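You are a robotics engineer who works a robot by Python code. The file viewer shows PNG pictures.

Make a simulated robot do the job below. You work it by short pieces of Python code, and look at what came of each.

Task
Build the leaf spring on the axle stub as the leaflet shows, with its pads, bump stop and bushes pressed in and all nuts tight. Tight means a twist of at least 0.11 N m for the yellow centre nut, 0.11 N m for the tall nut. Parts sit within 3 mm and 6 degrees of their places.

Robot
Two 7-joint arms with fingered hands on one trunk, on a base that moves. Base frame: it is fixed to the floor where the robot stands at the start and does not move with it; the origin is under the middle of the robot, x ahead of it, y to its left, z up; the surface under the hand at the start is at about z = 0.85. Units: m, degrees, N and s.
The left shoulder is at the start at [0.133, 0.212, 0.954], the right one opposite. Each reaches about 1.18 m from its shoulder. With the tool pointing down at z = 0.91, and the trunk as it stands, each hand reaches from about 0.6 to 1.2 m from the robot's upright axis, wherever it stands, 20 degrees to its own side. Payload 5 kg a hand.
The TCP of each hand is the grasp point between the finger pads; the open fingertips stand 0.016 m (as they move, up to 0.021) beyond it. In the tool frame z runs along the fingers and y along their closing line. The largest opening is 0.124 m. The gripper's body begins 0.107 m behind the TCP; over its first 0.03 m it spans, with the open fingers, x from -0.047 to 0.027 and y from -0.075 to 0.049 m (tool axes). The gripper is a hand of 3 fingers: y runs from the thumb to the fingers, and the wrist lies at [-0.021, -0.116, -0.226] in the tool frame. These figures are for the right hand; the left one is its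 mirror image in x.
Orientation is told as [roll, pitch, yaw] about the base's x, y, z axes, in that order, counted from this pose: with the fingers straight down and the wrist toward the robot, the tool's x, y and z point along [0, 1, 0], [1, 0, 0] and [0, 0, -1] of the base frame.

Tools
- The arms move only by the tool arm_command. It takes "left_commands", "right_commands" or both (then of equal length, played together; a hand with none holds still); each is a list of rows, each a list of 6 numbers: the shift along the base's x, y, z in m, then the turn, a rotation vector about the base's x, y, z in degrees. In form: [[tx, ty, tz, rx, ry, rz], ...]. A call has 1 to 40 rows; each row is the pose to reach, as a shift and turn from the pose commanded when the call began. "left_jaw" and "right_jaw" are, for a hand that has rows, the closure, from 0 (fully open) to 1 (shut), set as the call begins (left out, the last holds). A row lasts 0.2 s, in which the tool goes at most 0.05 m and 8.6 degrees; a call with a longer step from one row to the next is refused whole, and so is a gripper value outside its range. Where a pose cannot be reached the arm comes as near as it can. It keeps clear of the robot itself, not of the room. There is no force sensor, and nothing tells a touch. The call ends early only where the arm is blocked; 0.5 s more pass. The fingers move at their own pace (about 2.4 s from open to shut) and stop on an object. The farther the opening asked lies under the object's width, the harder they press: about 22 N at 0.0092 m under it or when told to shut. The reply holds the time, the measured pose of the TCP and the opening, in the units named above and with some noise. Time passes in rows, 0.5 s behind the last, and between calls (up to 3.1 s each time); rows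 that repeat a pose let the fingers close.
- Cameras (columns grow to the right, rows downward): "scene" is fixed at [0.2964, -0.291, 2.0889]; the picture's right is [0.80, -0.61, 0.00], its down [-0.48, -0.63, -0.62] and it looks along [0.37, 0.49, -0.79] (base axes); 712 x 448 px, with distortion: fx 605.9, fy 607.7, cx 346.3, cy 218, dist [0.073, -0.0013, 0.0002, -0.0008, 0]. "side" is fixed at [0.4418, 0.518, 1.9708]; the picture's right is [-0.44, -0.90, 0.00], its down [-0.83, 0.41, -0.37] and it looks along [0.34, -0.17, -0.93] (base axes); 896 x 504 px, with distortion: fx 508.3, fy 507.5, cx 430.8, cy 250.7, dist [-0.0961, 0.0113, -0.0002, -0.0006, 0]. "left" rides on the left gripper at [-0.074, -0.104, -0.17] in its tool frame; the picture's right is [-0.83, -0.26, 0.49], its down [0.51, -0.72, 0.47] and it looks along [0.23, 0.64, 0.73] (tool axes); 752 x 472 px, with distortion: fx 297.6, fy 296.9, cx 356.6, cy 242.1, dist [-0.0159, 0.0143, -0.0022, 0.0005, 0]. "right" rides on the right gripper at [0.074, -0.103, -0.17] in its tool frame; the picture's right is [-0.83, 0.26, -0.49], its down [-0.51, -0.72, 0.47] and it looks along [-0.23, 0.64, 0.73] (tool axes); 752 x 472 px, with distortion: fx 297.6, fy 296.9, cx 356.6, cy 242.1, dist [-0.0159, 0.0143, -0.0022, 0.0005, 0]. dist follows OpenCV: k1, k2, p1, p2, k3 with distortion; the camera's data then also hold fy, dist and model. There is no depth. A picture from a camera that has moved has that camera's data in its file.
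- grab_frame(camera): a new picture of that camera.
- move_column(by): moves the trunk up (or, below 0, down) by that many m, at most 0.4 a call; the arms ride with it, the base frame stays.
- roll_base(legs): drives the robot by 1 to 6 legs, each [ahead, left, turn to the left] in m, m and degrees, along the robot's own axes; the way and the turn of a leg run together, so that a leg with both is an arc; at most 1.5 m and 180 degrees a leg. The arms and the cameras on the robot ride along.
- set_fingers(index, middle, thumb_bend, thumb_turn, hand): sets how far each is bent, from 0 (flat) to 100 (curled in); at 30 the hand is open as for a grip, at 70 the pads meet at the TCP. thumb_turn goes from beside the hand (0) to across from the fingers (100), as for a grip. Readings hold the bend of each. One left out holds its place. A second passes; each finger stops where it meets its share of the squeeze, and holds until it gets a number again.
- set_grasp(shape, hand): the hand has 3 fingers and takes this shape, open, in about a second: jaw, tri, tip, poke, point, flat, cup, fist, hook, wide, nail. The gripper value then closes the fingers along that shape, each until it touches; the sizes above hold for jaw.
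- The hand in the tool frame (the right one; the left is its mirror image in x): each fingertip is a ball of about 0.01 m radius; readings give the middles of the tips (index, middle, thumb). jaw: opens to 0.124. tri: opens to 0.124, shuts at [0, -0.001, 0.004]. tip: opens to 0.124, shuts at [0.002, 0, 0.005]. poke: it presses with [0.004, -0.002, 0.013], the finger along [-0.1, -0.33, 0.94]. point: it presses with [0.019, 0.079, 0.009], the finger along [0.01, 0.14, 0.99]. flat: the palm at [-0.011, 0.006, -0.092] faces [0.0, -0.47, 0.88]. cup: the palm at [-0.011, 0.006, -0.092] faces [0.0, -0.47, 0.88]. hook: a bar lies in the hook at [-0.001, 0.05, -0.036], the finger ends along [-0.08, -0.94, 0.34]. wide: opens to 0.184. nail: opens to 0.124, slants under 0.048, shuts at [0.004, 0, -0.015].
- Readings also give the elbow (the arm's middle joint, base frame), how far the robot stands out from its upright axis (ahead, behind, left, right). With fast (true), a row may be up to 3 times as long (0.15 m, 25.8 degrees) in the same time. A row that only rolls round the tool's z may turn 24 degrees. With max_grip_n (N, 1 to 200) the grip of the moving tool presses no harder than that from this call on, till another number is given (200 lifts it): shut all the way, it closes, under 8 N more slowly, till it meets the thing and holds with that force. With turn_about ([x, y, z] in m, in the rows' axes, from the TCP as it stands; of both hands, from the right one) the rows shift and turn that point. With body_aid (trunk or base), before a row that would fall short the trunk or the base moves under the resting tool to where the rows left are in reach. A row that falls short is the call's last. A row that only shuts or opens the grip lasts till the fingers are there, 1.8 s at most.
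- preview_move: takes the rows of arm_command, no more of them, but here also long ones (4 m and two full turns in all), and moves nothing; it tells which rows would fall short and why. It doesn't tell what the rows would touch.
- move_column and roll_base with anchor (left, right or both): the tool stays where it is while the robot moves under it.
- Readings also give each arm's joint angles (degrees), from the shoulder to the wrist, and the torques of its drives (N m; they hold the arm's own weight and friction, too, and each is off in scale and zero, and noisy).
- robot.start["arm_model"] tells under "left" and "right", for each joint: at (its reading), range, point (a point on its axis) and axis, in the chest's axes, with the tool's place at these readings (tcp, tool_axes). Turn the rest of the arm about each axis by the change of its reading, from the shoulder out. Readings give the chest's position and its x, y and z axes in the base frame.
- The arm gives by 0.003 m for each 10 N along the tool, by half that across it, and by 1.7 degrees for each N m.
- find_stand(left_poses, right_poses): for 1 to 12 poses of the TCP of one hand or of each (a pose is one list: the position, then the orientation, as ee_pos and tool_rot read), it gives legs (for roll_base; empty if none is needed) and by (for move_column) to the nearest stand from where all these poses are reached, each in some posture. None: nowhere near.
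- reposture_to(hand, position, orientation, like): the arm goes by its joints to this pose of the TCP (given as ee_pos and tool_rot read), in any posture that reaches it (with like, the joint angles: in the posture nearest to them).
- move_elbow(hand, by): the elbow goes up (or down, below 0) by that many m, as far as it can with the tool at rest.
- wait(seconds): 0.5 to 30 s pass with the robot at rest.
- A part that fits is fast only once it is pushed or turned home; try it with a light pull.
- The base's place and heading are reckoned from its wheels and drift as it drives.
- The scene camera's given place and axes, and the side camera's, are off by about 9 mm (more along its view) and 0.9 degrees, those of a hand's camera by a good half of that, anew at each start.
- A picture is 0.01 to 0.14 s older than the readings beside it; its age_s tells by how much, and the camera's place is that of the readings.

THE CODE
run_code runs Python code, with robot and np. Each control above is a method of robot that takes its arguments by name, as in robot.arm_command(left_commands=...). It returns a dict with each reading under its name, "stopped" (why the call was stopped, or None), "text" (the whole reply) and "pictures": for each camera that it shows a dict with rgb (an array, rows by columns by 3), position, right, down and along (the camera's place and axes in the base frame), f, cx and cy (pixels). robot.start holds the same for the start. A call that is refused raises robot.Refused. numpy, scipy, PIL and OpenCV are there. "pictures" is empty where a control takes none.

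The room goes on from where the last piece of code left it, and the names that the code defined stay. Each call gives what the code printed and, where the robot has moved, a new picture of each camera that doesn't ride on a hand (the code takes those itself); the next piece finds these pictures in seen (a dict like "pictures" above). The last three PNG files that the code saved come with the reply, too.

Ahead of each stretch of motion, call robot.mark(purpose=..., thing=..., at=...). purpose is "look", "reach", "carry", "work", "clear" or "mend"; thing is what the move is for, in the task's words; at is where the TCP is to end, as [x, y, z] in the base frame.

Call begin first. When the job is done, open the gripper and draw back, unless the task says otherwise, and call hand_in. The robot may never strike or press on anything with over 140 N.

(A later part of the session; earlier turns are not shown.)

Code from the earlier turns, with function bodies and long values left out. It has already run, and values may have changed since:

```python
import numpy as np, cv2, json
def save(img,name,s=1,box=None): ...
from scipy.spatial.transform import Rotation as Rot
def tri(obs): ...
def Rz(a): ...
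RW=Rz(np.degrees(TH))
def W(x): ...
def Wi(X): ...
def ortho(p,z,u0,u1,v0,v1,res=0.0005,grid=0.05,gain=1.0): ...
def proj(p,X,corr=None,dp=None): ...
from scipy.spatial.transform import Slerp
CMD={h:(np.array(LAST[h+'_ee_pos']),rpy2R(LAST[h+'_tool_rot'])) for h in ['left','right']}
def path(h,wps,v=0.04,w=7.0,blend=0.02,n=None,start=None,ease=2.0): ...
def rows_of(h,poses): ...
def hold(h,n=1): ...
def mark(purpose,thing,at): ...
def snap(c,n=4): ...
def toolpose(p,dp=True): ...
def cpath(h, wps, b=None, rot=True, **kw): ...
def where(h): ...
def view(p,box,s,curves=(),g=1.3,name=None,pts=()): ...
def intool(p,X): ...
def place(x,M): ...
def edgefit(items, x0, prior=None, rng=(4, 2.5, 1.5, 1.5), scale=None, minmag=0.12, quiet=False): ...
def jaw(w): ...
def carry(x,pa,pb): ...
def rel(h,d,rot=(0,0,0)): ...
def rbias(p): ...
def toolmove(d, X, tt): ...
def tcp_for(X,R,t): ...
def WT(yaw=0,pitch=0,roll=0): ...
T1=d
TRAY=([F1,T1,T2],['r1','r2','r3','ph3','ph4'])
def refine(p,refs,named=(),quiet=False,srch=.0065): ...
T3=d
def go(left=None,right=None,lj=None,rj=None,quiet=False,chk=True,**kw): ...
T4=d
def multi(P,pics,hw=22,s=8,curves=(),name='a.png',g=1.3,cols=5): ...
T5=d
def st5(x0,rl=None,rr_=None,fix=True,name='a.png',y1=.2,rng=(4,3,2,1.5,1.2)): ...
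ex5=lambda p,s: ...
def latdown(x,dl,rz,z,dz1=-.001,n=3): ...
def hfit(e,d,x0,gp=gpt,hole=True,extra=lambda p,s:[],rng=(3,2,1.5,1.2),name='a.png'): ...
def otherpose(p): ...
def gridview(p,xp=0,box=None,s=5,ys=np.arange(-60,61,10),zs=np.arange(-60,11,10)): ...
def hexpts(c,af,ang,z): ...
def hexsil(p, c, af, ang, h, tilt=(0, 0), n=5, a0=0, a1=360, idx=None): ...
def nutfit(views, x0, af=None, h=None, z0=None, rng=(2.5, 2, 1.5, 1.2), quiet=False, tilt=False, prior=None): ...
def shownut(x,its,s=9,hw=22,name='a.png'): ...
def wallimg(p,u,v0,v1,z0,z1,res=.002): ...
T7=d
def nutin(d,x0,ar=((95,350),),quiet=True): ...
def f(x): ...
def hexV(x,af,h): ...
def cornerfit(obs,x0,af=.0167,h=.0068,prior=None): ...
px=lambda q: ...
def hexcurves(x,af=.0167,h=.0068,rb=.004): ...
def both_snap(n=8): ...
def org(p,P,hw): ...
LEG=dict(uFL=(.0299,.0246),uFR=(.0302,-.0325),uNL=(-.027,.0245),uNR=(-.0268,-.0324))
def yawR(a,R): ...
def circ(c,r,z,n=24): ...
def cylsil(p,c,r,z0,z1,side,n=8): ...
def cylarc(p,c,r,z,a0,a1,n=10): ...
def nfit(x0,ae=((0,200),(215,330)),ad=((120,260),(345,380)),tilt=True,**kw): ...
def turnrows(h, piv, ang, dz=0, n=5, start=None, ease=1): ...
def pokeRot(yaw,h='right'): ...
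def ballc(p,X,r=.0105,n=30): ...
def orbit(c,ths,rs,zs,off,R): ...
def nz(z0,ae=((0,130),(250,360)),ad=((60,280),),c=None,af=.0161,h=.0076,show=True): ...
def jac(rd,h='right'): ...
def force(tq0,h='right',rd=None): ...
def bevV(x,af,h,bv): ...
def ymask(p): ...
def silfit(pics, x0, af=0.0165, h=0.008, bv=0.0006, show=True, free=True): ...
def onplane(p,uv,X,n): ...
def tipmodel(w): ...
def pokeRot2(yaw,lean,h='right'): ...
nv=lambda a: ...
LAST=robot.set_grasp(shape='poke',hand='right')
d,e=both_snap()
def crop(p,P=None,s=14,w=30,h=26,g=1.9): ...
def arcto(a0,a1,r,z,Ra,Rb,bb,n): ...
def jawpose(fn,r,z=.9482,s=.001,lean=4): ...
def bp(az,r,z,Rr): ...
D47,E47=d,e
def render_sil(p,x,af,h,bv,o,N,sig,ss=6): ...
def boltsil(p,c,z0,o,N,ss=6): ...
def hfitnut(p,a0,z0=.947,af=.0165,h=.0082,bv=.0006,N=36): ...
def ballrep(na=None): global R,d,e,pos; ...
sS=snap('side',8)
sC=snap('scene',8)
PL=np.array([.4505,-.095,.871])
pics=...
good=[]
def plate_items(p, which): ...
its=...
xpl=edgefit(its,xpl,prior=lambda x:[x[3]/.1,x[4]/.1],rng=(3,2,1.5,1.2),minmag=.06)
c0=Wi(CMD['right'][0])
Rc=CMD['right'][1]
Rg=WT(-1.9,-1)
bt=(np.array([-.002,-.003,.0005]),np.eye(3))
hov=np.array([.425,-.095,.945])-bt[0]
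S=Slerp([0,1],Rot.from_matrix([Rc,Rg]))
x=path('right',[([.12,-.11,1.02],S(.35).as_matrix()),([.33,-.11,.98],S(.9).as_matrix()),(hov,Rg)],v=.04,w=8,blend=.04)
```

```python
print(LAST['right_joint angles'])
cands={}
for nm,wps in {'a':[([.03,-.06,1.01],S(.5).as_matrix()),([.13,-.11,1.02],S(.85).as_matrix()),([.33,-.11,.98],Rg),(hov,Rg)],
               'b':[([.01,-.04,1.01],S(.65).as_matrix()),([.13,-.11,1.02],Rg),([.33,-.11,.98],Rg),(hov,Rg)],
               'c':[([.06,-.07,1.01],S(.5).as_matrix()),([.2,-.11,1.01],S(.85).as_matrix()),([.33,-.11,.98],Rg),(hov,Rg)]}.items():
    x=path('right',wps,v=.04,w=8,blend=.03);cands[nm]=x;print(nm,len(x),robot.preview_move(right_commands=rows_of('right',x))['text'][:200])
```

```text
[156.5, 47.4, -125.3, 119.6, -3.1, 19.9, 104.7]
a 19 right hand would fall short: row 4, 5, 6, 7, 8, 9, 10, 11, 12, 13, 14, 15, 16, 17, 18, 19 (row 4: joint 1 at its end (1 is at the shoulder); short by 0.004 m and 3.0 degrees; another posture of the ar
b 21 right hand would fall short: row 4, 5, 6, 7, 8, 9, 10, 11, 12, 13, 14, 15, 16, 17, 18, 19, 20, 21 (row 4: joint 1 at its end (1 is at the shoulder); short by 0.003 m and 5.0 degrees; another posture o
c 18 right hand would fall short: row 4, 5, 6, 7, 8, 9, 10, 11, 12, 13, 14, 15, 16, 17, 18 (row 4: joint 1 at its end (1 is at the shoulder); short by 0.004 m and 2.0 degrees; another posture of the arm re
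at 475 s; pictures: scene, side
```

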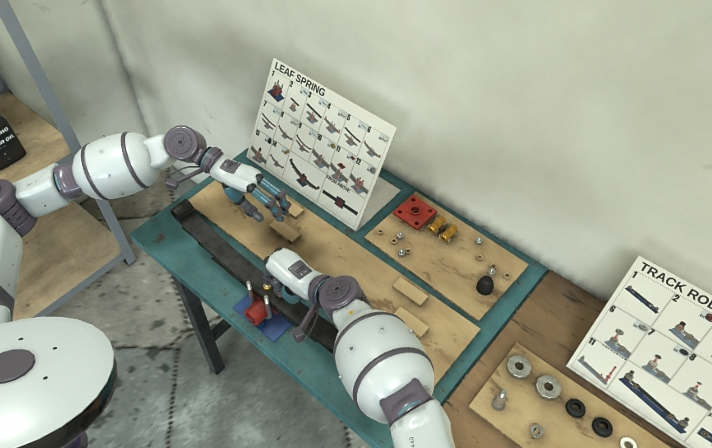

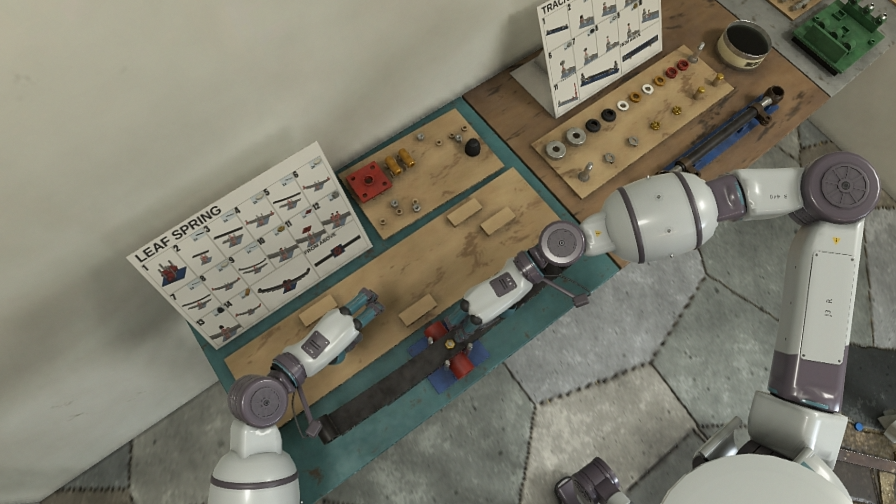

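```python
c0=Wi(CMD['right'][0])
for nm,wps in {'d':[(c0+[.01,0,.003],pokeRot2(55,8)),([.06,-.05,1.005],pokeRot2(25,0)),([.2,-.11,1.005],WT(5,-8)),([.33,-.11,.98],Rg),(hov,Rg)],
               'e':[(c0+[.03,0,.003],pokeRot2(55,10)),([.10,-.07,1.005],pokeRot2(25,5)),([.22,-.11,1.005],WT(5,-12)),([.33,-.11,.98],Rg),(hov,Rg)],
               'f':[(c0+[.0,0.01,.0],pokeRot2(60,14)),([.02,-.02,1.0],pokeRot2(25,5)),([.2,-.11,1.005],WT(5,-12)),([.33,-.11,.98],Rg),(hov,Rg)],
               'g':[(c0+[.0,0.01,.0],pokeRot2(70,0)),([.02,-.02,1.0],pokeRot2(35,-5)),([.2,-.11,1.005],WT(5,-8)),([.33,-.11,.98],Rg),(hov,Rg)]}.items():
    x=path('right',wps,v=.04,w=8,blend=.02);cands[nm]=x;print(nm,len(x),robot.preview_move(right_commands=rows_of('right',x))['text'][:260])
```

```text
d 19 every row is in reach
right fingertips at the last pose, as now bent (base frame): [[1.047, 0.389, 0.939], [1.039, 0.37, 1.001], [1.036, 0.391, 0.994]]
e 18 every row is in reach
right fingertips at the last pose, as now bent (base frame): [[1.047, 0.389, 0.939], [1.039, 0.37, 1.001], [1.036, 0.391, 0.994]]
f 21 every row is in reach
right fingertips at the last pose, as now bent (base frame): [[1.047, 0.389, 0.939], [1.039, 0.37, 1.001], [1.036, 0.391, 0.994]]
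g 20 right hand would fall short: row 5, 6, 7, 8, 9, 10, 11, 12, 13, 14, 15, 16, 17, 18, 19, 20 (row 5: joint 1, 7 at its end (1 is at the shoulder); short by 0.004 m and 10.0 degrees; another posture of the arm reaches the last pose; with body_aid the robot looks
at 475 s; pictures: scene, side
```

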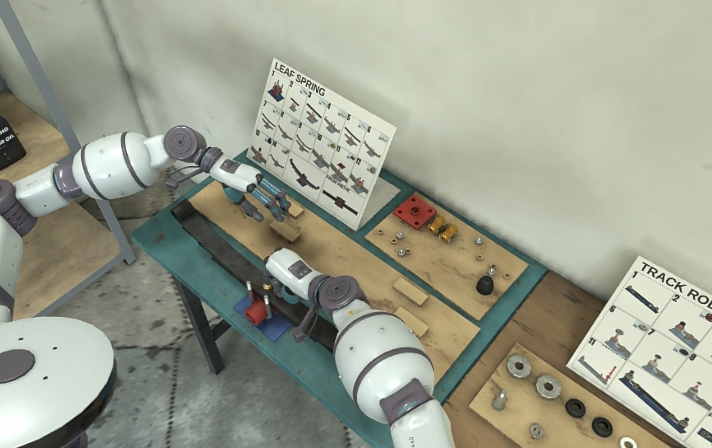

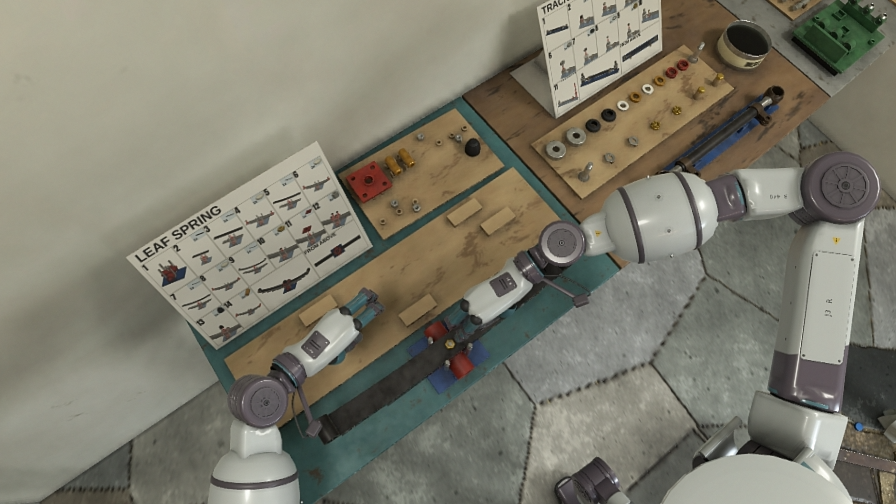

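```python
r=go(right=cands['e'])
LAST=robot.set_grasp(shape='jaw',hand='right');print(LAST['right_fingertips'],LAST['right_joint angles'])
def tsnap():
    d=snap('right',8);refine(d,[T7,T5,T4,T3]+(list(TRAY[0]) if isinstance(TRAY[0],(list,tuple)) else [TRAY[0]]));return d
d=tsnap();print(rbias(d)[0]*1000)
view(d,(0,0,752,472),1.5,[i[1](xpl) for i in plate_items(d,['holes','near','far','left','right','co'])],name='a.png');
```

```text
right t 479.5 at [422.4 -98.5 943.5] err [-4.6 -6.5 -1. ] [ 0.31  0.19 -0.05] w 0.0002 bend [71.0, 93.0, 100.0, 100.0] elb [-0.06 -0.36  1.2 ]
   right joints allow a turn about the tool's z of [60.0, -60.0]
[[0.0079, 0.0643, 0.0058], [-0.0161, 0.0677, 0.0063], [0.0013, -0.0678, 0.0039]] [137.4, 15.2, -108.8, 56.7, 80.2, -56.7, 50.7]
right refined n 2 / 2 dp [ 0.1 -1.3  0.5] [-0.03 -0.02 -0.  ] med res 1.54
[-3.8346 -7.5609  0.434 ]
at 481 s; pictures: scene, side, a.png
```

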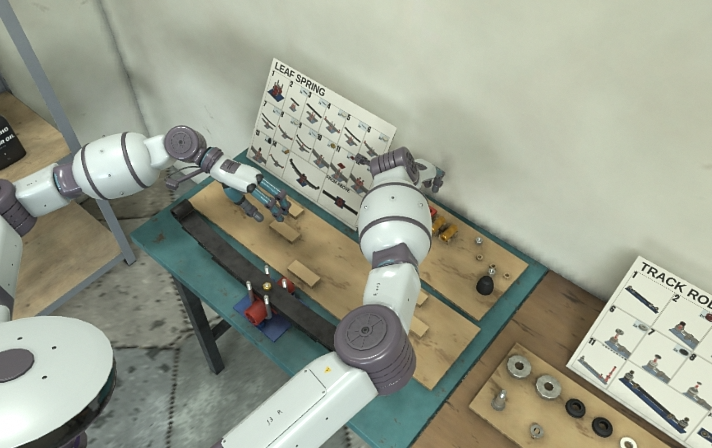

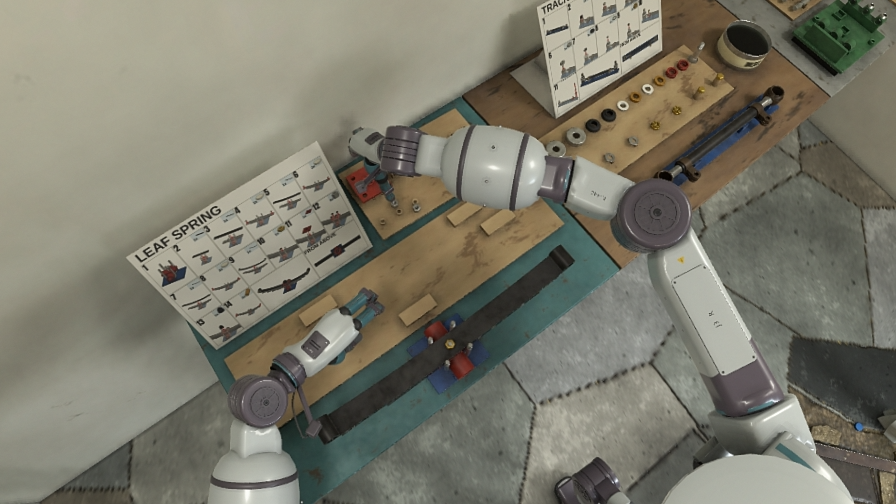

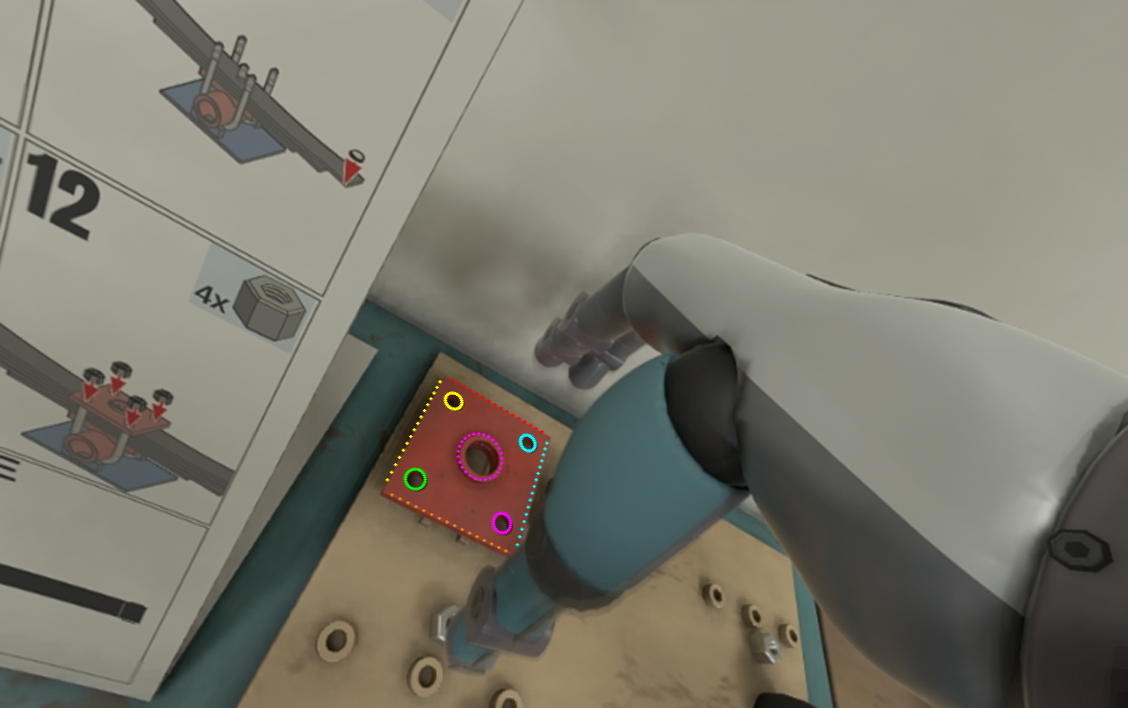

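```python
def pfit(views,x0,fixtilt=True,quiet=False,rng=(3,2,1.5,1.2),prior=None):
    its=sum([plate_items(p,w) for p,w in views],[])
    its=[(p,lambda x,f=f:f(np.r_[x,xpl[6:]])) for p,f in its]
    x=edgefit(its,x0[:6],prior=lambda x:([x[3]/.05,x[4]/.05] if fixtilt else [0])+(list(prior(x)) if prior else []),rng=rng,minmag=.06,quiet=quiet)
    return x,its
xp1,its=pfit([(d,['holes','nearb','far','left','co','ci'])],np.r_[xpl[:3],0,0,xpl[5]])
pos,R=toolpose(d);print(intool(d,W(xp1[:3]))*1000)
bb=rbias(d)
tgt=np.r_[xp1[:2]+[-.001,.002],xp1[2]-.0023+.006]
Rg=WT(xp1[5],-1)
r=go(right=cpath('right',[(tgt+[-.008,0,.045],Rg),(tgt+[0,0,.02],Rg),(tgt+[0,0,.006],Rg)],b=bb,n=7,ease=1.5,blend=.01),rj=jaw(.099))
d=tsnap();print(LAST['right_fingertips'])
xp2,its=pfit([(d,['h11','h-11','h1-1','left','co','ci'])],np.r_[xpl[:3],0,0,xpl[5]])
print(intool(d,W(xp2[:3]))*1000)
c=proj(d,W(xp2[:3]));view(d,(c[0]-130,c[1]-110,c[0]+130,c[1]+130),4,[i[1](xp2) for i in its],name='a.png');
```

```text
fit [449.48 -96.09 872.52   0.    -0.01  -2.03] sd [0.14 0.09 0.26 0.05 0.05 0.08] rms [(0.09, 28), (0.07, 28), (0.18, 28), (0.11, 28), (0.11, 16), (0.1, 16), (0.85, 14), (0.2, 28), (0.1, 28)]
[ 4.0599 24.7558 72.9275]
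right t 482.6 at [449.3 -90.9 882.3] err [-3.1 -4.4  0.5] [ 0.06  0.18 -0.21] w 0.101 bend [38.0, 38.0, 37.0, 98.0] elb [-0.05 -0.33  1.15]
   right joints allow a turn about the tool's z of [50.0, -50.0]
right refined n 4 / 4 dp [ 3.  -3.6 -4. ] [0.02 0.   0.09] med res 0.2
[[0.0076, 0.0597, 0.0042], [-0.0163, 0.0598, 0.0055], [-0.0006, -0.0613, 0.004]]
fit [451.23 -97.37 869.53  -0.01   0.    -1.89] sd [0.17 0.1  0.31 0.05 0.05 0.11] rms [(0.08, 28), (0.45, 11), (0.35, 28), (0.16, 16), (0.32, 27), (0.16, 28)]
[-4.6015 -1.6893  9.5215]
at 483 s; pictures: scene, side, a.png
```

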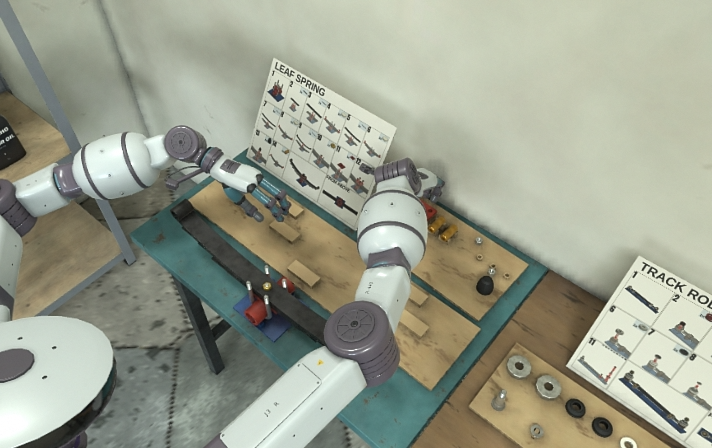

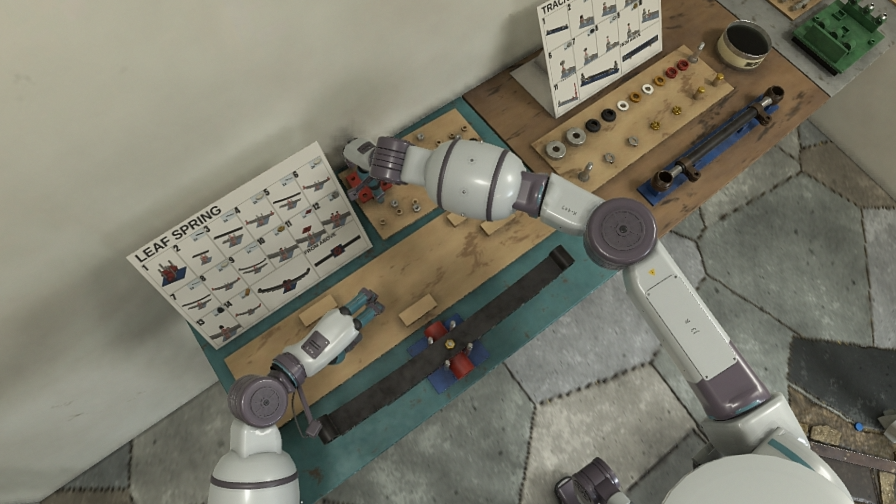

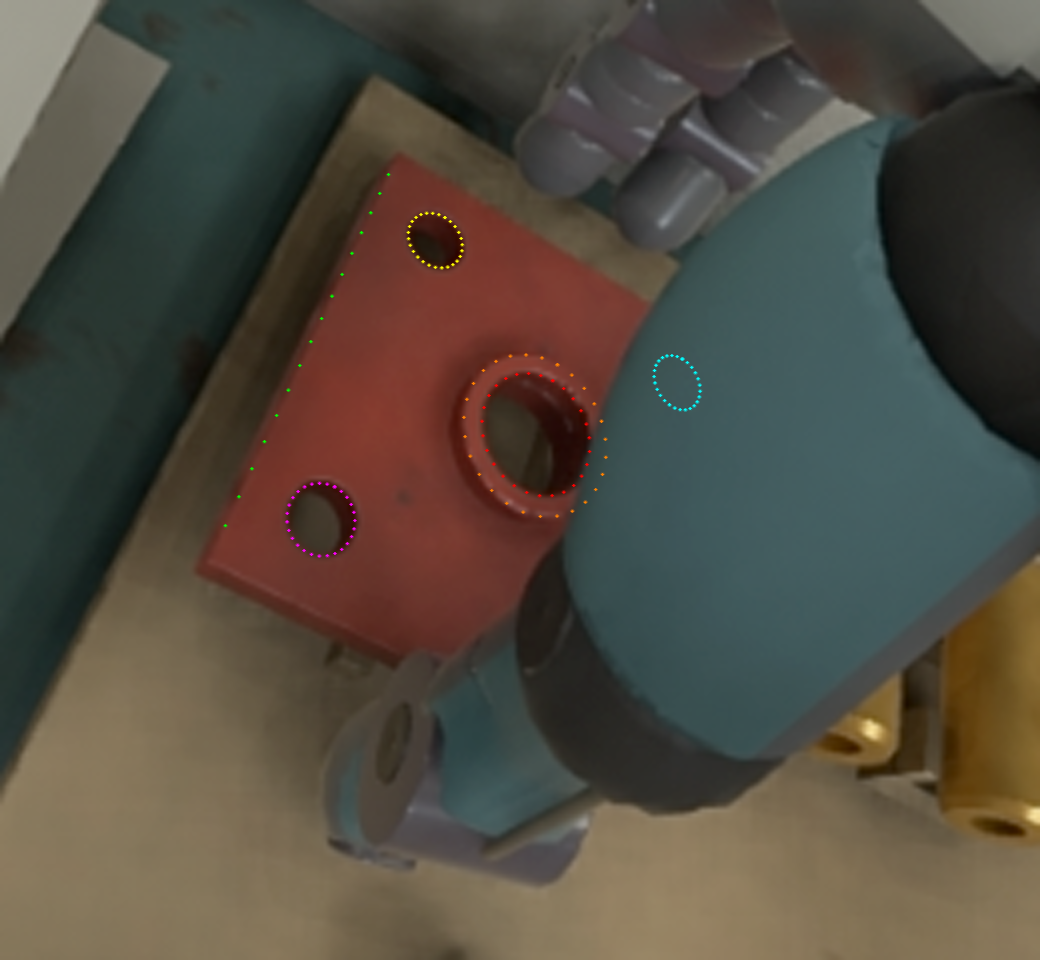

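```python
mv=toolmove(d,xp2[:3],(-2,-.8,3.4));print(mv)
r=go(right=path('right',[rel('right',mv)],n=2,ease=.5))
d=tsnap();xp2,its=pfit([(d,['h11','h-11','left','co','ci'])],xp2,quiet=True);print(intool(d,W(xp2[:3]))*1000)
tq0=np.array(LAST['right_joint torques'])
r=go(right=hold('right',1),rj=1,max_grip_n=200);print(LAST['right_fingertips'])
d=tsnap();xp2,its=pfit([(d,['h11','h-11','left','far','co','ci'])],xp2,fixtilt=False);print(intool(d,W(xp2[:3]))*1000)
c=proj(d,W(xp2[:3]));view(d,(c[0]-130,c[1]-110,c[0]+130,c[1]+130),4,[i[1](xp2) for i in its],name='a.png');
```

```text
[-0.9021 -2.5737 -6.1314]
right t 483.4 at [449.  -91.4 875.3] err [-2.4 -2.3 -0.4] [ 0.16  0.17 -0.11] w 0.101 bend [38.0, 38.0, 37.0, 98.0] elb [-0.05 -0.33  1.15]
   right joints allow a turn about the tool's z of [50.0, -50.0]
right refined n 4 / 4 dp [ 2.8 -3.4 -4.2] [ 0.03  0.   -0.  ] med res 0.18
[-2.6072 -0.4755  2.6952]
right t 485.1 at [449.2 -91.6 875.3] err [-2.2 -2.5 -0.4] [ 0.06  0.18 -0.11] w 0.0785 bend [45.0, 45.0, 44.0, 99.0] elb [-0.05 -0.33  1.15]
   right joints allow a turn about the tool's z of [50.0, -50.0]
[[0.0083, 0.0479, 0.0055], [-0.0172, 0.0491, 0.0051], [0.0, -0.0506, 0.0037]]
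right refined n 3 / 3 dp [ 3.2 -3.2 -4. ] [ 0.03  0.   -0.07] med res 0.19
fit [452.52 -97.08 870.05  -0.1    0.05  -2.38] sd [0.27 0.14 0.43 0.31 0.26 0.12] rms [(0.1, 28), (0.35, 28), (0.09, 15), (0.1, 11), (0.27, 27), (0.12, 28)]
[-2.259   0.8441  2.8764]
at 485 s; pictures: scene, side, a.png
```

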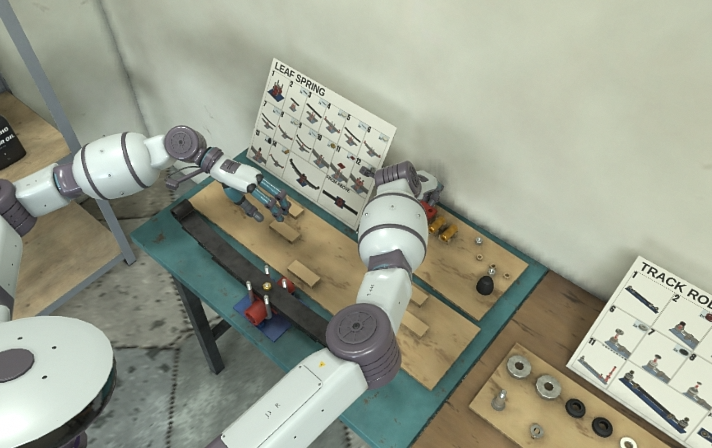

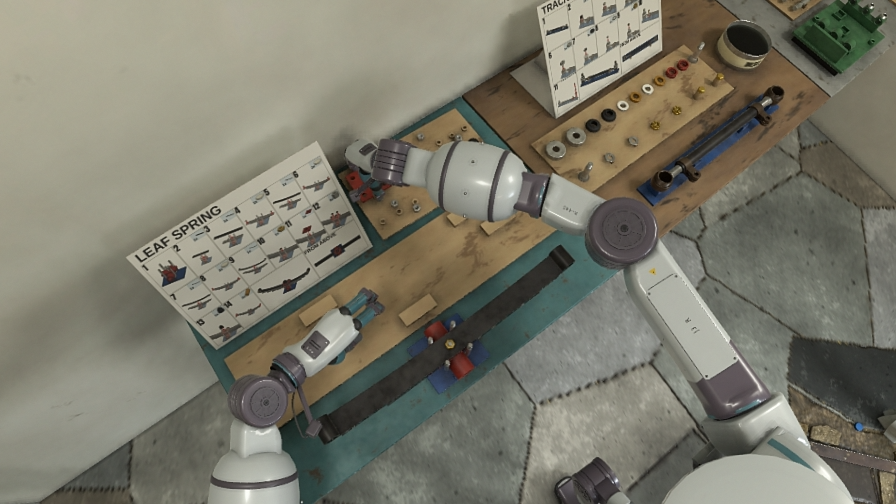

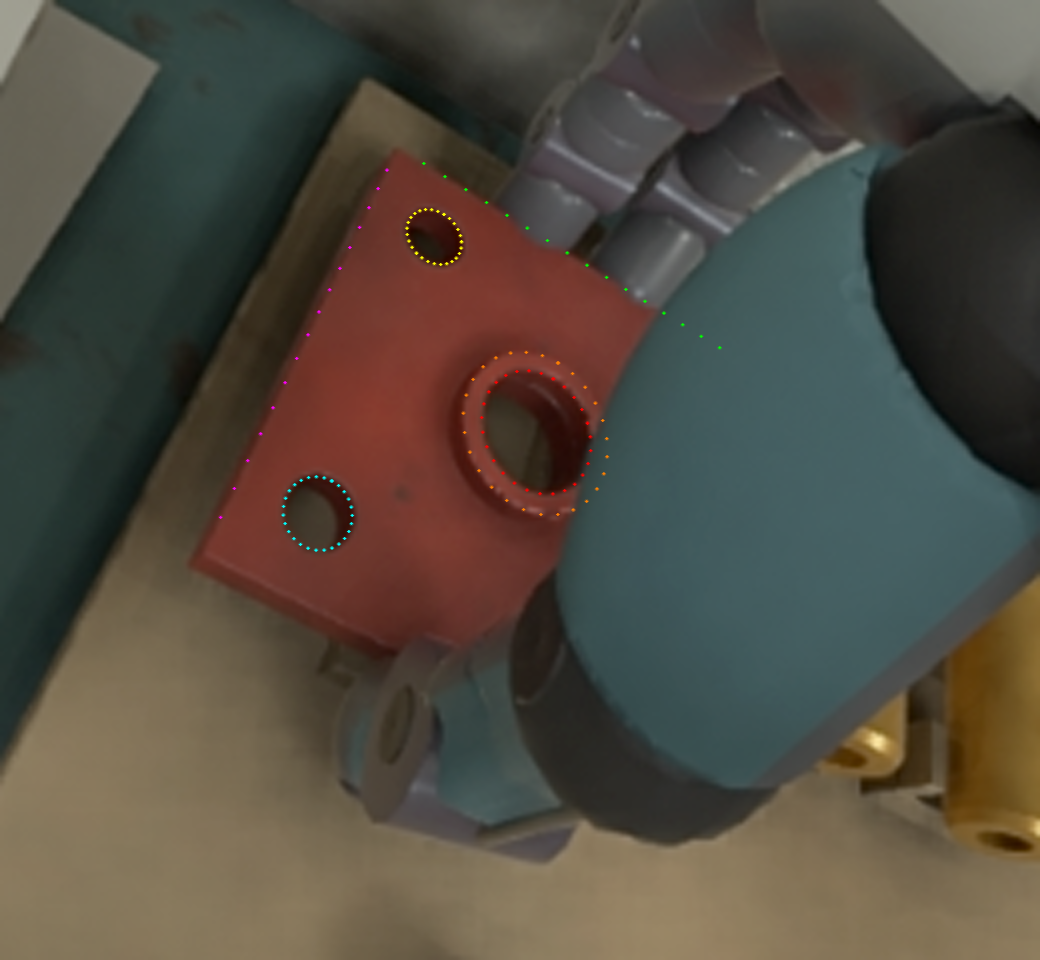

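```python
DP=d
LC=np.mean(list(LEG.values()),0);print(LC)
tpl=intool(d,W(xp2[:3]))
Rg2=RW@Rz(.1-xp2[5])@RW.T@toolpose(d)[1]
hov=tcp_for([*LC,.981],Rg2,tpl)
mark('carry','red plate',tcp_for([*LC,.9455],Rg2,tpl))
x=path('right',[rel('right',[0,0,25])],n=4,ease=1)
r=go(right=x,quiet=True)
d=tsnap();x_,its=pfit([(d,['h11','h-11','left','far','co','ci'])],carry(xp2,DP,d),fixtilt=False);print(intool(d,W(x_[:3]))*1000,LAST['right_gripper_width'],force(tq0))
if np.linalg.norm(intool(d,W(x_[:3]))-tpl)<.003 and abs(x_[3])<3:
    bs=(np.array([-.003,-.003,-.001]),np.eye(3))
    x=cpath('right',[([.40,-.10,.95],None),([.25,-.09,1.0],None),(hov+[.04,-.01,.025],Rg2),(hov,Rg2)],b=bs,v=.035,blend=.04)
    r=go(right=x)
    d,e=both_snap();save(e['rgb'],'b.png');save(d['rgb'],'a.png')
```

```text
[ 0.0016 -0.0039]
right refined n 2 / 2 dp [0.9 0.2 0.1] [ 0.01 -0.02  0.03] med res 0.35
fit [452.12 -94.57 897.04   0.91   0.28  -2.53] sd [0.26 0.14 0.41 0.33 0.29 0.12] rms [(0.11, 28), (0.35, 28), (0.09, 16), (0.24, 12), (0.32, 26), (0.1, 28)]
[-2.3637  0.3222  3.4715] 0.0785 [-0.5  0.1  3.2]
right t 490.1 at [  2.6  -0.4 983.5] err [-1.  -1.7 -1.4] [ 0.21 -0.02  0.04] w 0.0785 bend [46.0, 45.0, 44.0, 99.0] elb [-0.12 -0.46  1.28]
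   right joints allow a turn about the tool's z of [100.0, -250.0]
right refined n 27 / 27 dp [-1.2  0.6 -0.8] [-0.06  0.    0.04] med res 0.22
left refined n 49 / 51 dp [-0.9  1.9 -1.1] [-0.01  0.03 -0.04] med res 0.08
at 490 s; pictures: scene, side, b.png, a.png
```

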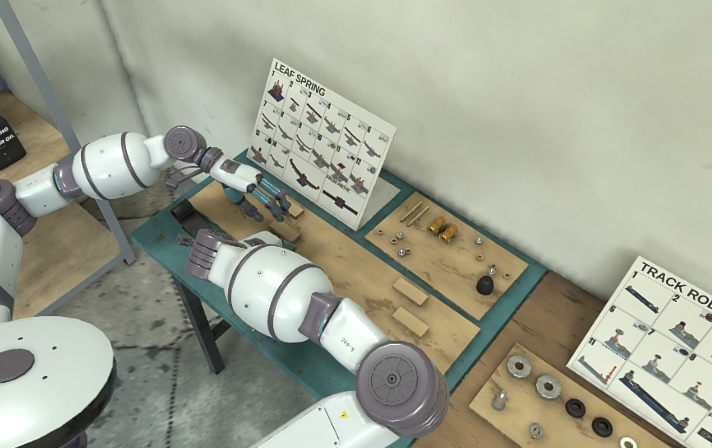

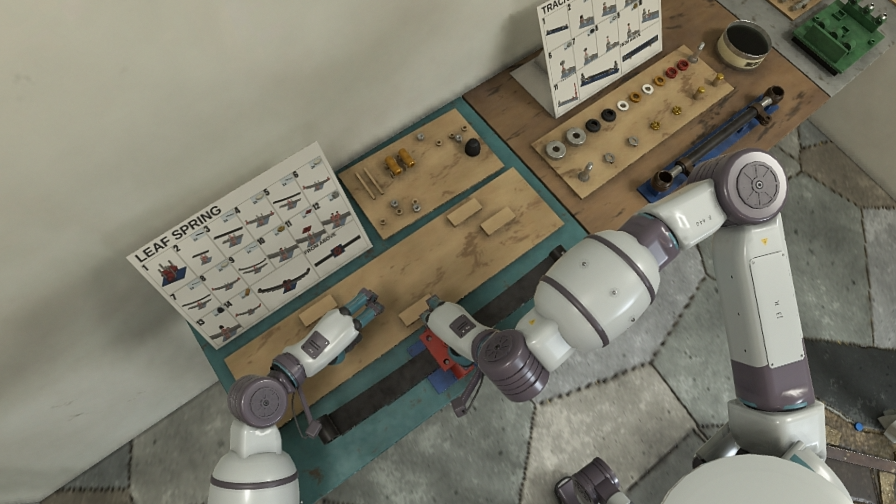

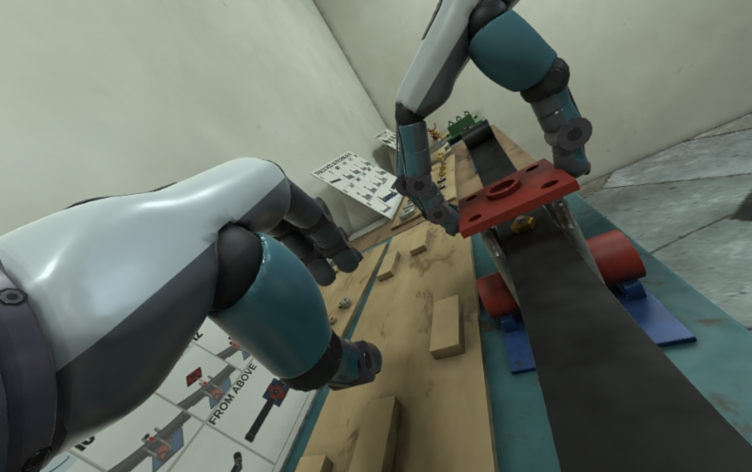

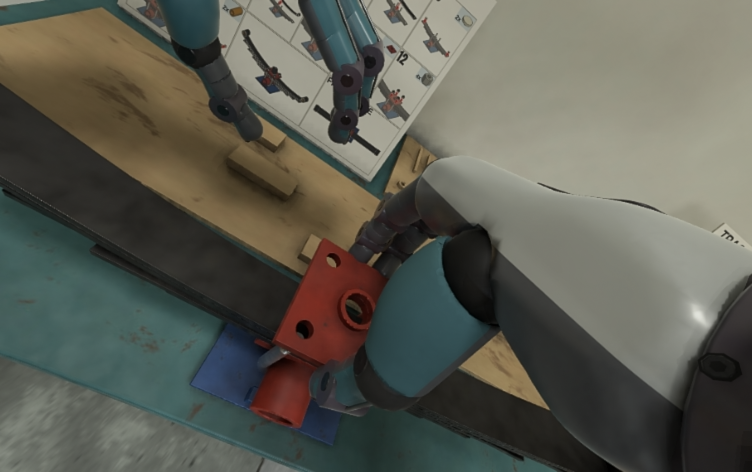

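```python
x0=carry(xp2,DP,d);print(np.round(x0*[1e3,1e3,1e3,1,1,1],1))
VW=lambda:[(d,['h11','h-11','left','co','ci']),(e,['holes','leftb','right','far','near','co'])]
xp3,its=pfit(VW(),x0,fixtilt=False)
multi([0,0,.97],[e,d],hw=76,s=4,g=1.5,curves=lambda p:[i[1](xp3) for i in its if i[0] is p]);
def legfit(k,pe,z0=.937,z1=.955):
    it=[(pe,lambda x:cylsil(pe,x,x[2],z0,z1,1)),(pe,lambda x:cylsil(pe,x,x[2],z0,z1,-1))]
    return edgefit(it,[*LEG[k],.0052],prior=lambda x:[(x[1]-LEG[k][1])/1e-4],rng=(2,1.5,1.2),scale=[1e-3]*3,minmag=.05)
for k in('uNL','uFL'): legfit(k,e,.930,.945);legfit(k,E47,.930,.945);legfit(k,E47,.945,.961)
```

```text
[  2.6  -1.7 981.    0.   -0.    0.1]
fit [  2.49  -1.69 979.79   0.78  -0.3    0.49] sd [0.05 0.06 0.05 0.09 0.09 0.09] rms [(0.32, 28), (0.09, 26), (0.27, 12), (0.31, 27), (0.11, 28), (0.23, 28), (0.36, 28), (0.41, 28), (0.36, 28), (0.14, 15), (0.31, 15), (0.49, 16), (0.22, 13), (0.4, 22)]
fit [-26.97  24.5    5.11] sd [0.09 0.1  0.09] rms [(0.21, 7), (0.2, 8)]
fit [-26.62  24.5    4.93] sd [0.1 0.1 0.1] rms [(0.3, 8), (0.5, 6)]
fit [-26.79  24.5    5.16] sd [0.06 0.1  0.06] rms [(0.05, 8), (0.09, 8)]
fit [29.88 24.6   5.21] sd [0.09 0.1  0.09] rms [(0.05, 8), (0.2, 8)]
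fit [29.91 24.6   5.09] sd [0.11 0.1  0.1 ] rms [(0.2, 8), (0.19, 8)]
fit [29.99 24.6   5.12] sd [0.08 0.1  0.08] rms [(0.09, 8), (0.05, 8)]
at 490 s; pictures: a.png
```

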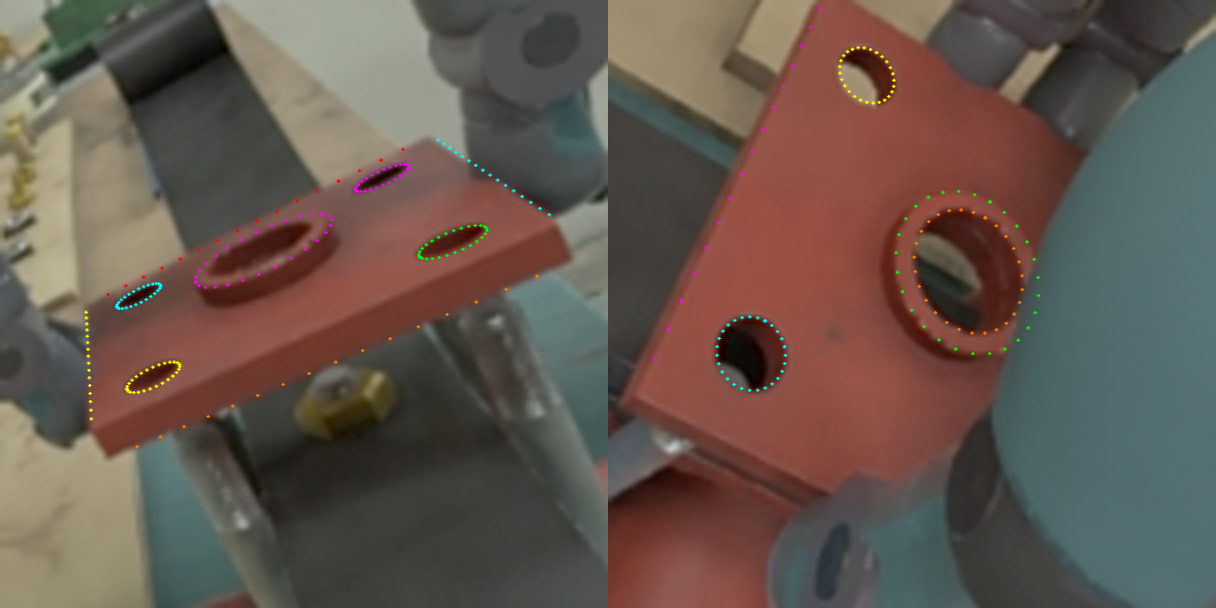

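```python
def objmove(h,d,x,tgt,rot_t=(0,0,0)):
    # command pose that takes the held thing from pose x to tgt
    Q=Rot.from_rotvec(np.radians(rot_t)).as_matrix()@Rot.from_rotvec(np.radians(x[3:6])).as_matrix().T
    pos,R=toolpose(d);pk=Wi(pos);new=np.array(tgt)+Q@(pk-x[:3])
    return (Wi(CMD[h][0])+new-pk,RW@Q@RW.T@CMD[h][1])
wp=objmove('right',d,xp3,[*(LC+[0,-.0002]),.9732],(0,0,.15));dprev=d
r=go(right=path('right',[wp],n=3,ease=1))
d,e=both_snap();xp4,its=pfit(VW(),carry(xp3,dprev,d),fixtilt=False)
multi([0,0,.965],[e,d],hw=76,s=4,g=1.5,curves=lambda p:[i[1](xp4) for i in its if i[0] is p]+[circ(LEG[k],.004,.9637) for k in('uNL','uFL')]);
```

```text
right t 490.9 at [  1.4  -3.2 980.9] err [-1.4 -2.1  2.7] [ 0.19  0.08 -0.14] w 0.0785 bend [46.0, 45.0, 44.0, 99.0] elb [-0.12 -0.46  1.28]
   right joints allow a turn about the tool's z of [100.0, -250.0]
right refined n 28 / 28 dp [-0.8  1.3 -0.9] [-0.01 -0.01  0.12] med res 0.3
left refined n 51 / 53 dp [-0.6  1.7 -1.4] [-0.01  0.03 -0.04] med res 0.09
fit [  1.28  -5.21 975.47   0.01   0.09   0.06] sd [0.05 0.06 0.06 0.1  0.11 0.1 ] rms [(0.35, 28), (0.11, 28), (0.19, 13), (0.32, 27), (0.19, 28), (0.27, 28), (0.36, 28), (0.43, 28), (0.45, 28), (0.21, 16), (0.58, 15), (0.45, 16), (0.45, 14), (0.31, 23)]
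at 491 s; pictures: scene, side, a.png
```

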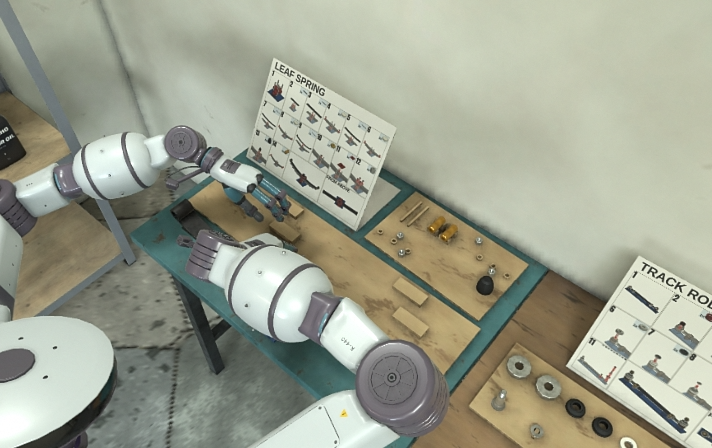

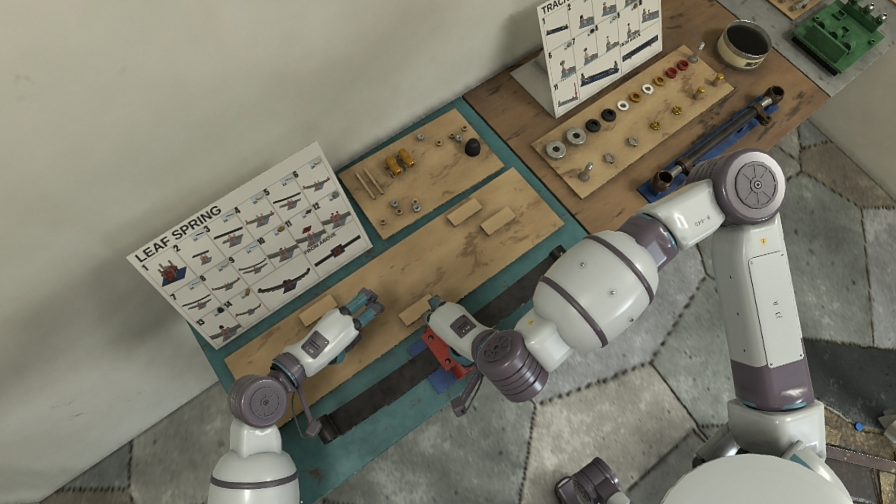

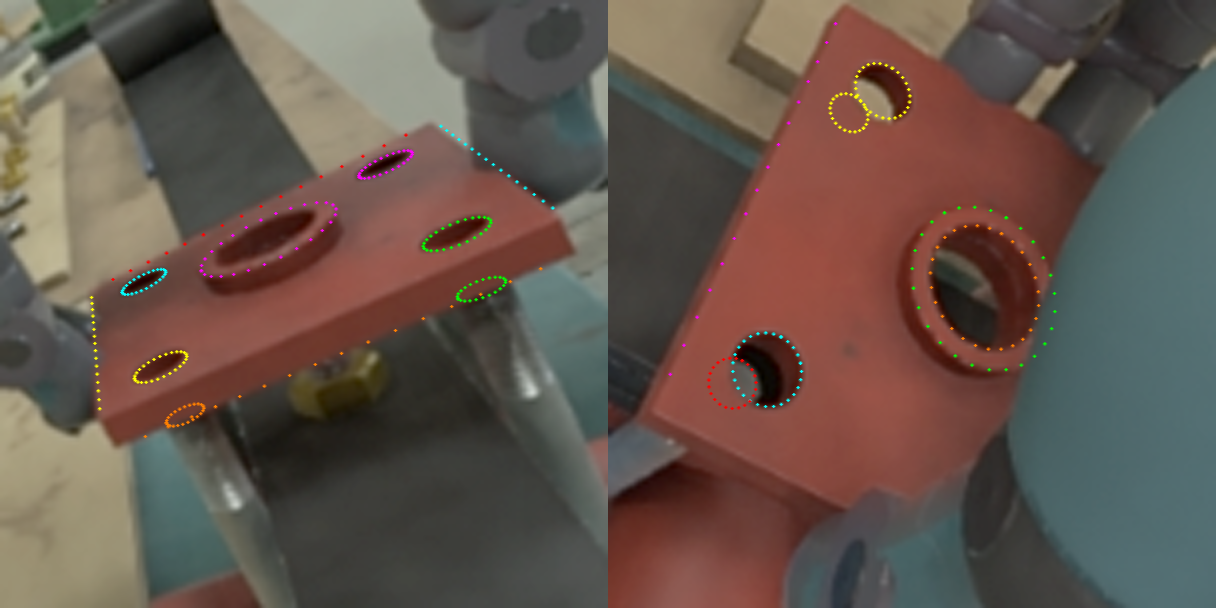

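```python
tq0=np.array(LAST['right_joint torques']);dprev=d
r=go(right=path('right',[rel('right',[.3,1.4,-2]),rel('right',[.3,1.4,-9])],n=4,ease=1,blend=0))
print(force(tq0))
d,e=both_snap();xp5,its=pfit(VW(),carry(xp4,dprev,d),fixtilt=False);print(intool(d,W(xp5[:3]))*1000,intool(dprev,W(xp4[:3]))*1000)
multi([0,0,.96],[e,d],hw=76,s=4,g=1.5,curves=lambda p:[i[1](xp5) for i in its if i[0] is p]);
```

```text
right t 492.1 at [  0.4  -1.8 969.7] err [-2.7 -2.2  0.5] [ 0.19  0.08 -0.14] w 0.0785 bend [46.0, 45.0, 44.0, 99.0] elb [-0.11 -0.46  1.28]
   right joints allow a turn about the tool's z of [100.0, -250.0]
[-1.1 -0.4  1.6]
right refined n 27 / 27 dp [-1.4 -0.5 -0.5] [-0.13 -0.03 -0.07] med res 0.23
left refined n 49 / 51 dp [-0.7  1.6 -1.2] [ 0.    0.04 -0.03] med res 0.07
fit [  0.94  -3.91 964.4   -0.18  -0.08  -0.01] sd [0.05 0.06 0.06 0.1  0.11 0.1 ] rms [(0.36, 28), (0.24, 28), (0.18, 14), (0.32, 27), (0.19, 27), (0.29, 28), (0.16, 21), (0.32, 22), (0.4, 27), (0.33, 16), (0.25, 16), (0.49, 15), (0.47, 13), (0.26, 18)]
[-2.1509  0.6744  3.9275] [-2.0995  0.4848  3.7444]
at 492 s; pictures: scene, side, a.png
```

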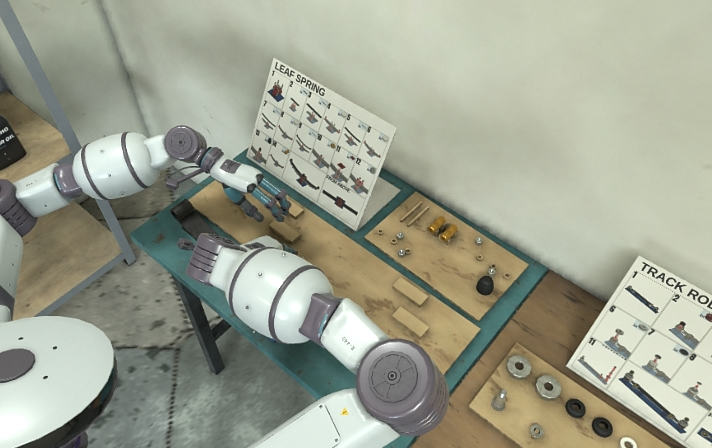

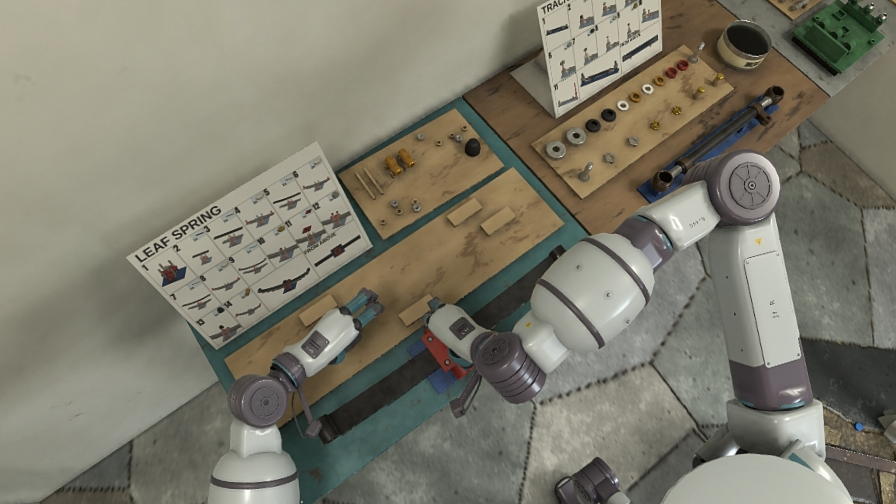

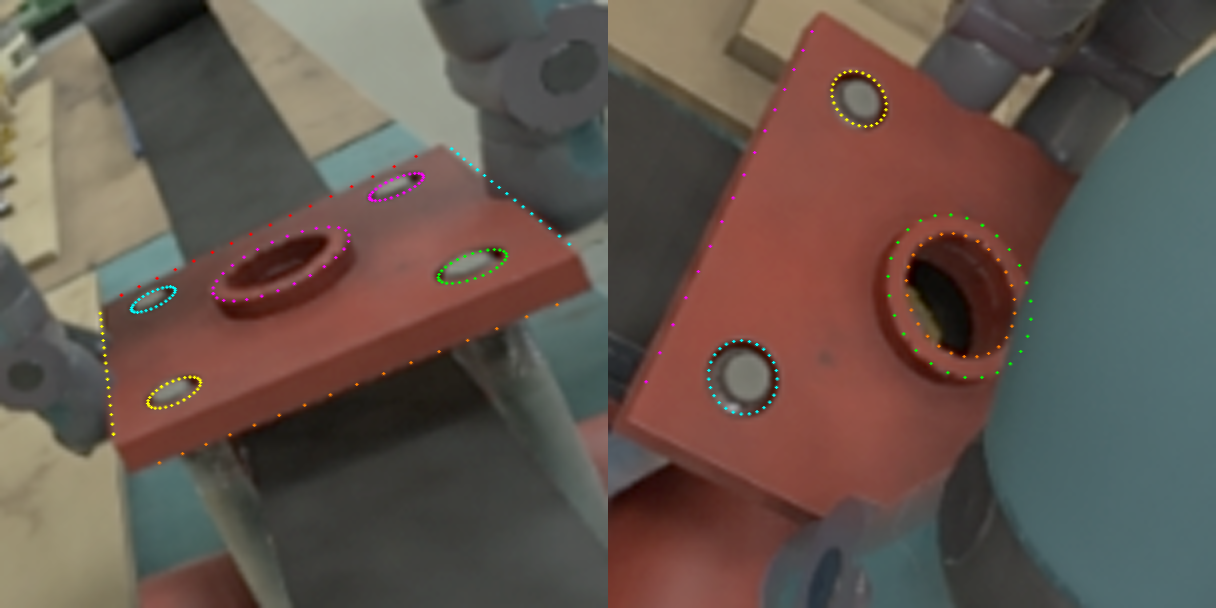

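```python
dprev=d
print(np.round(toolpose(d)[0],4), where('right'))
b=rbias(d)
mark('carry','red plate',(np.array([1.0,-1.9,950.7])/1000))
go(right=path('right',[(rel('right',(0.7,-0.1,-9))[0],)],n=4,ease=1),quiet=False)
print(force(tq0))
d,e=both_snap()
xp6,its=pfit(VW(),carry(xp5,dprev,d),fixtilt=False)
print(np.round(xp6[:3]*1000,2),np.round(xp6[3:],2), np.round(carry(xp5,dprev,d)[:3]*1000,2))
a=multi(xp6[:3],[d],hw=90,s=4,name='a.png');a=multi(xp6[:3],[e],hw=70,s=6,name='b.png')
```

```text
right true [  1.7  -0.6 968.6] rpy [-0.66 -0.56  0.12] off cmd [-1.4 -0.9 -0.7]
[0.6075 0.3991 0.9683] [ 0.0017 -0.0006  0.9686]
right t 493.3 at [  2.1  -3.6 958.7] err [-1.7 -3.8 -1.5] [ 0.19  0.08 -0.14] w 0.0785 bend [46.0, 45.0, 44.0, 99.0] elb [-0.11 -0.46  1.27]
   right joints allow a turn about the tool's z of [100.0, -250.0]
[-1.6 -0.1  2.3]
right refined n 29 / 29 dp [-1.   0.4 -0.7] [-0.07 -0.04 -0.05] med res 0.28
left refined n 50 / 52 dp [-0.8  1.7 -1.2] [ 0.    0.05 -0.02] med res 0.07
fit [  2.05  -4.81 955.39  -0.38   0.3   -0.48] sd [0.06 0.06 0.06 0.11 0.13 0.11] rms [(0.69, 22), (0.23, 18), (0.15, 15), (0.28, 26), (0.18, 28), (0.32, 25), (0.62, 28), (0.66, 26), (0.3, 25), (0.28, 16), (0.29, 16), (0.46, 16), (0.35, 10), (0.22, 21)]
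[  2.05  -4.81 955.39] [-0.38  0.3  -0.48] [  2.23  -4.89 955.38]
at 493 s; pictures: scene, side, a.png, b.png
```

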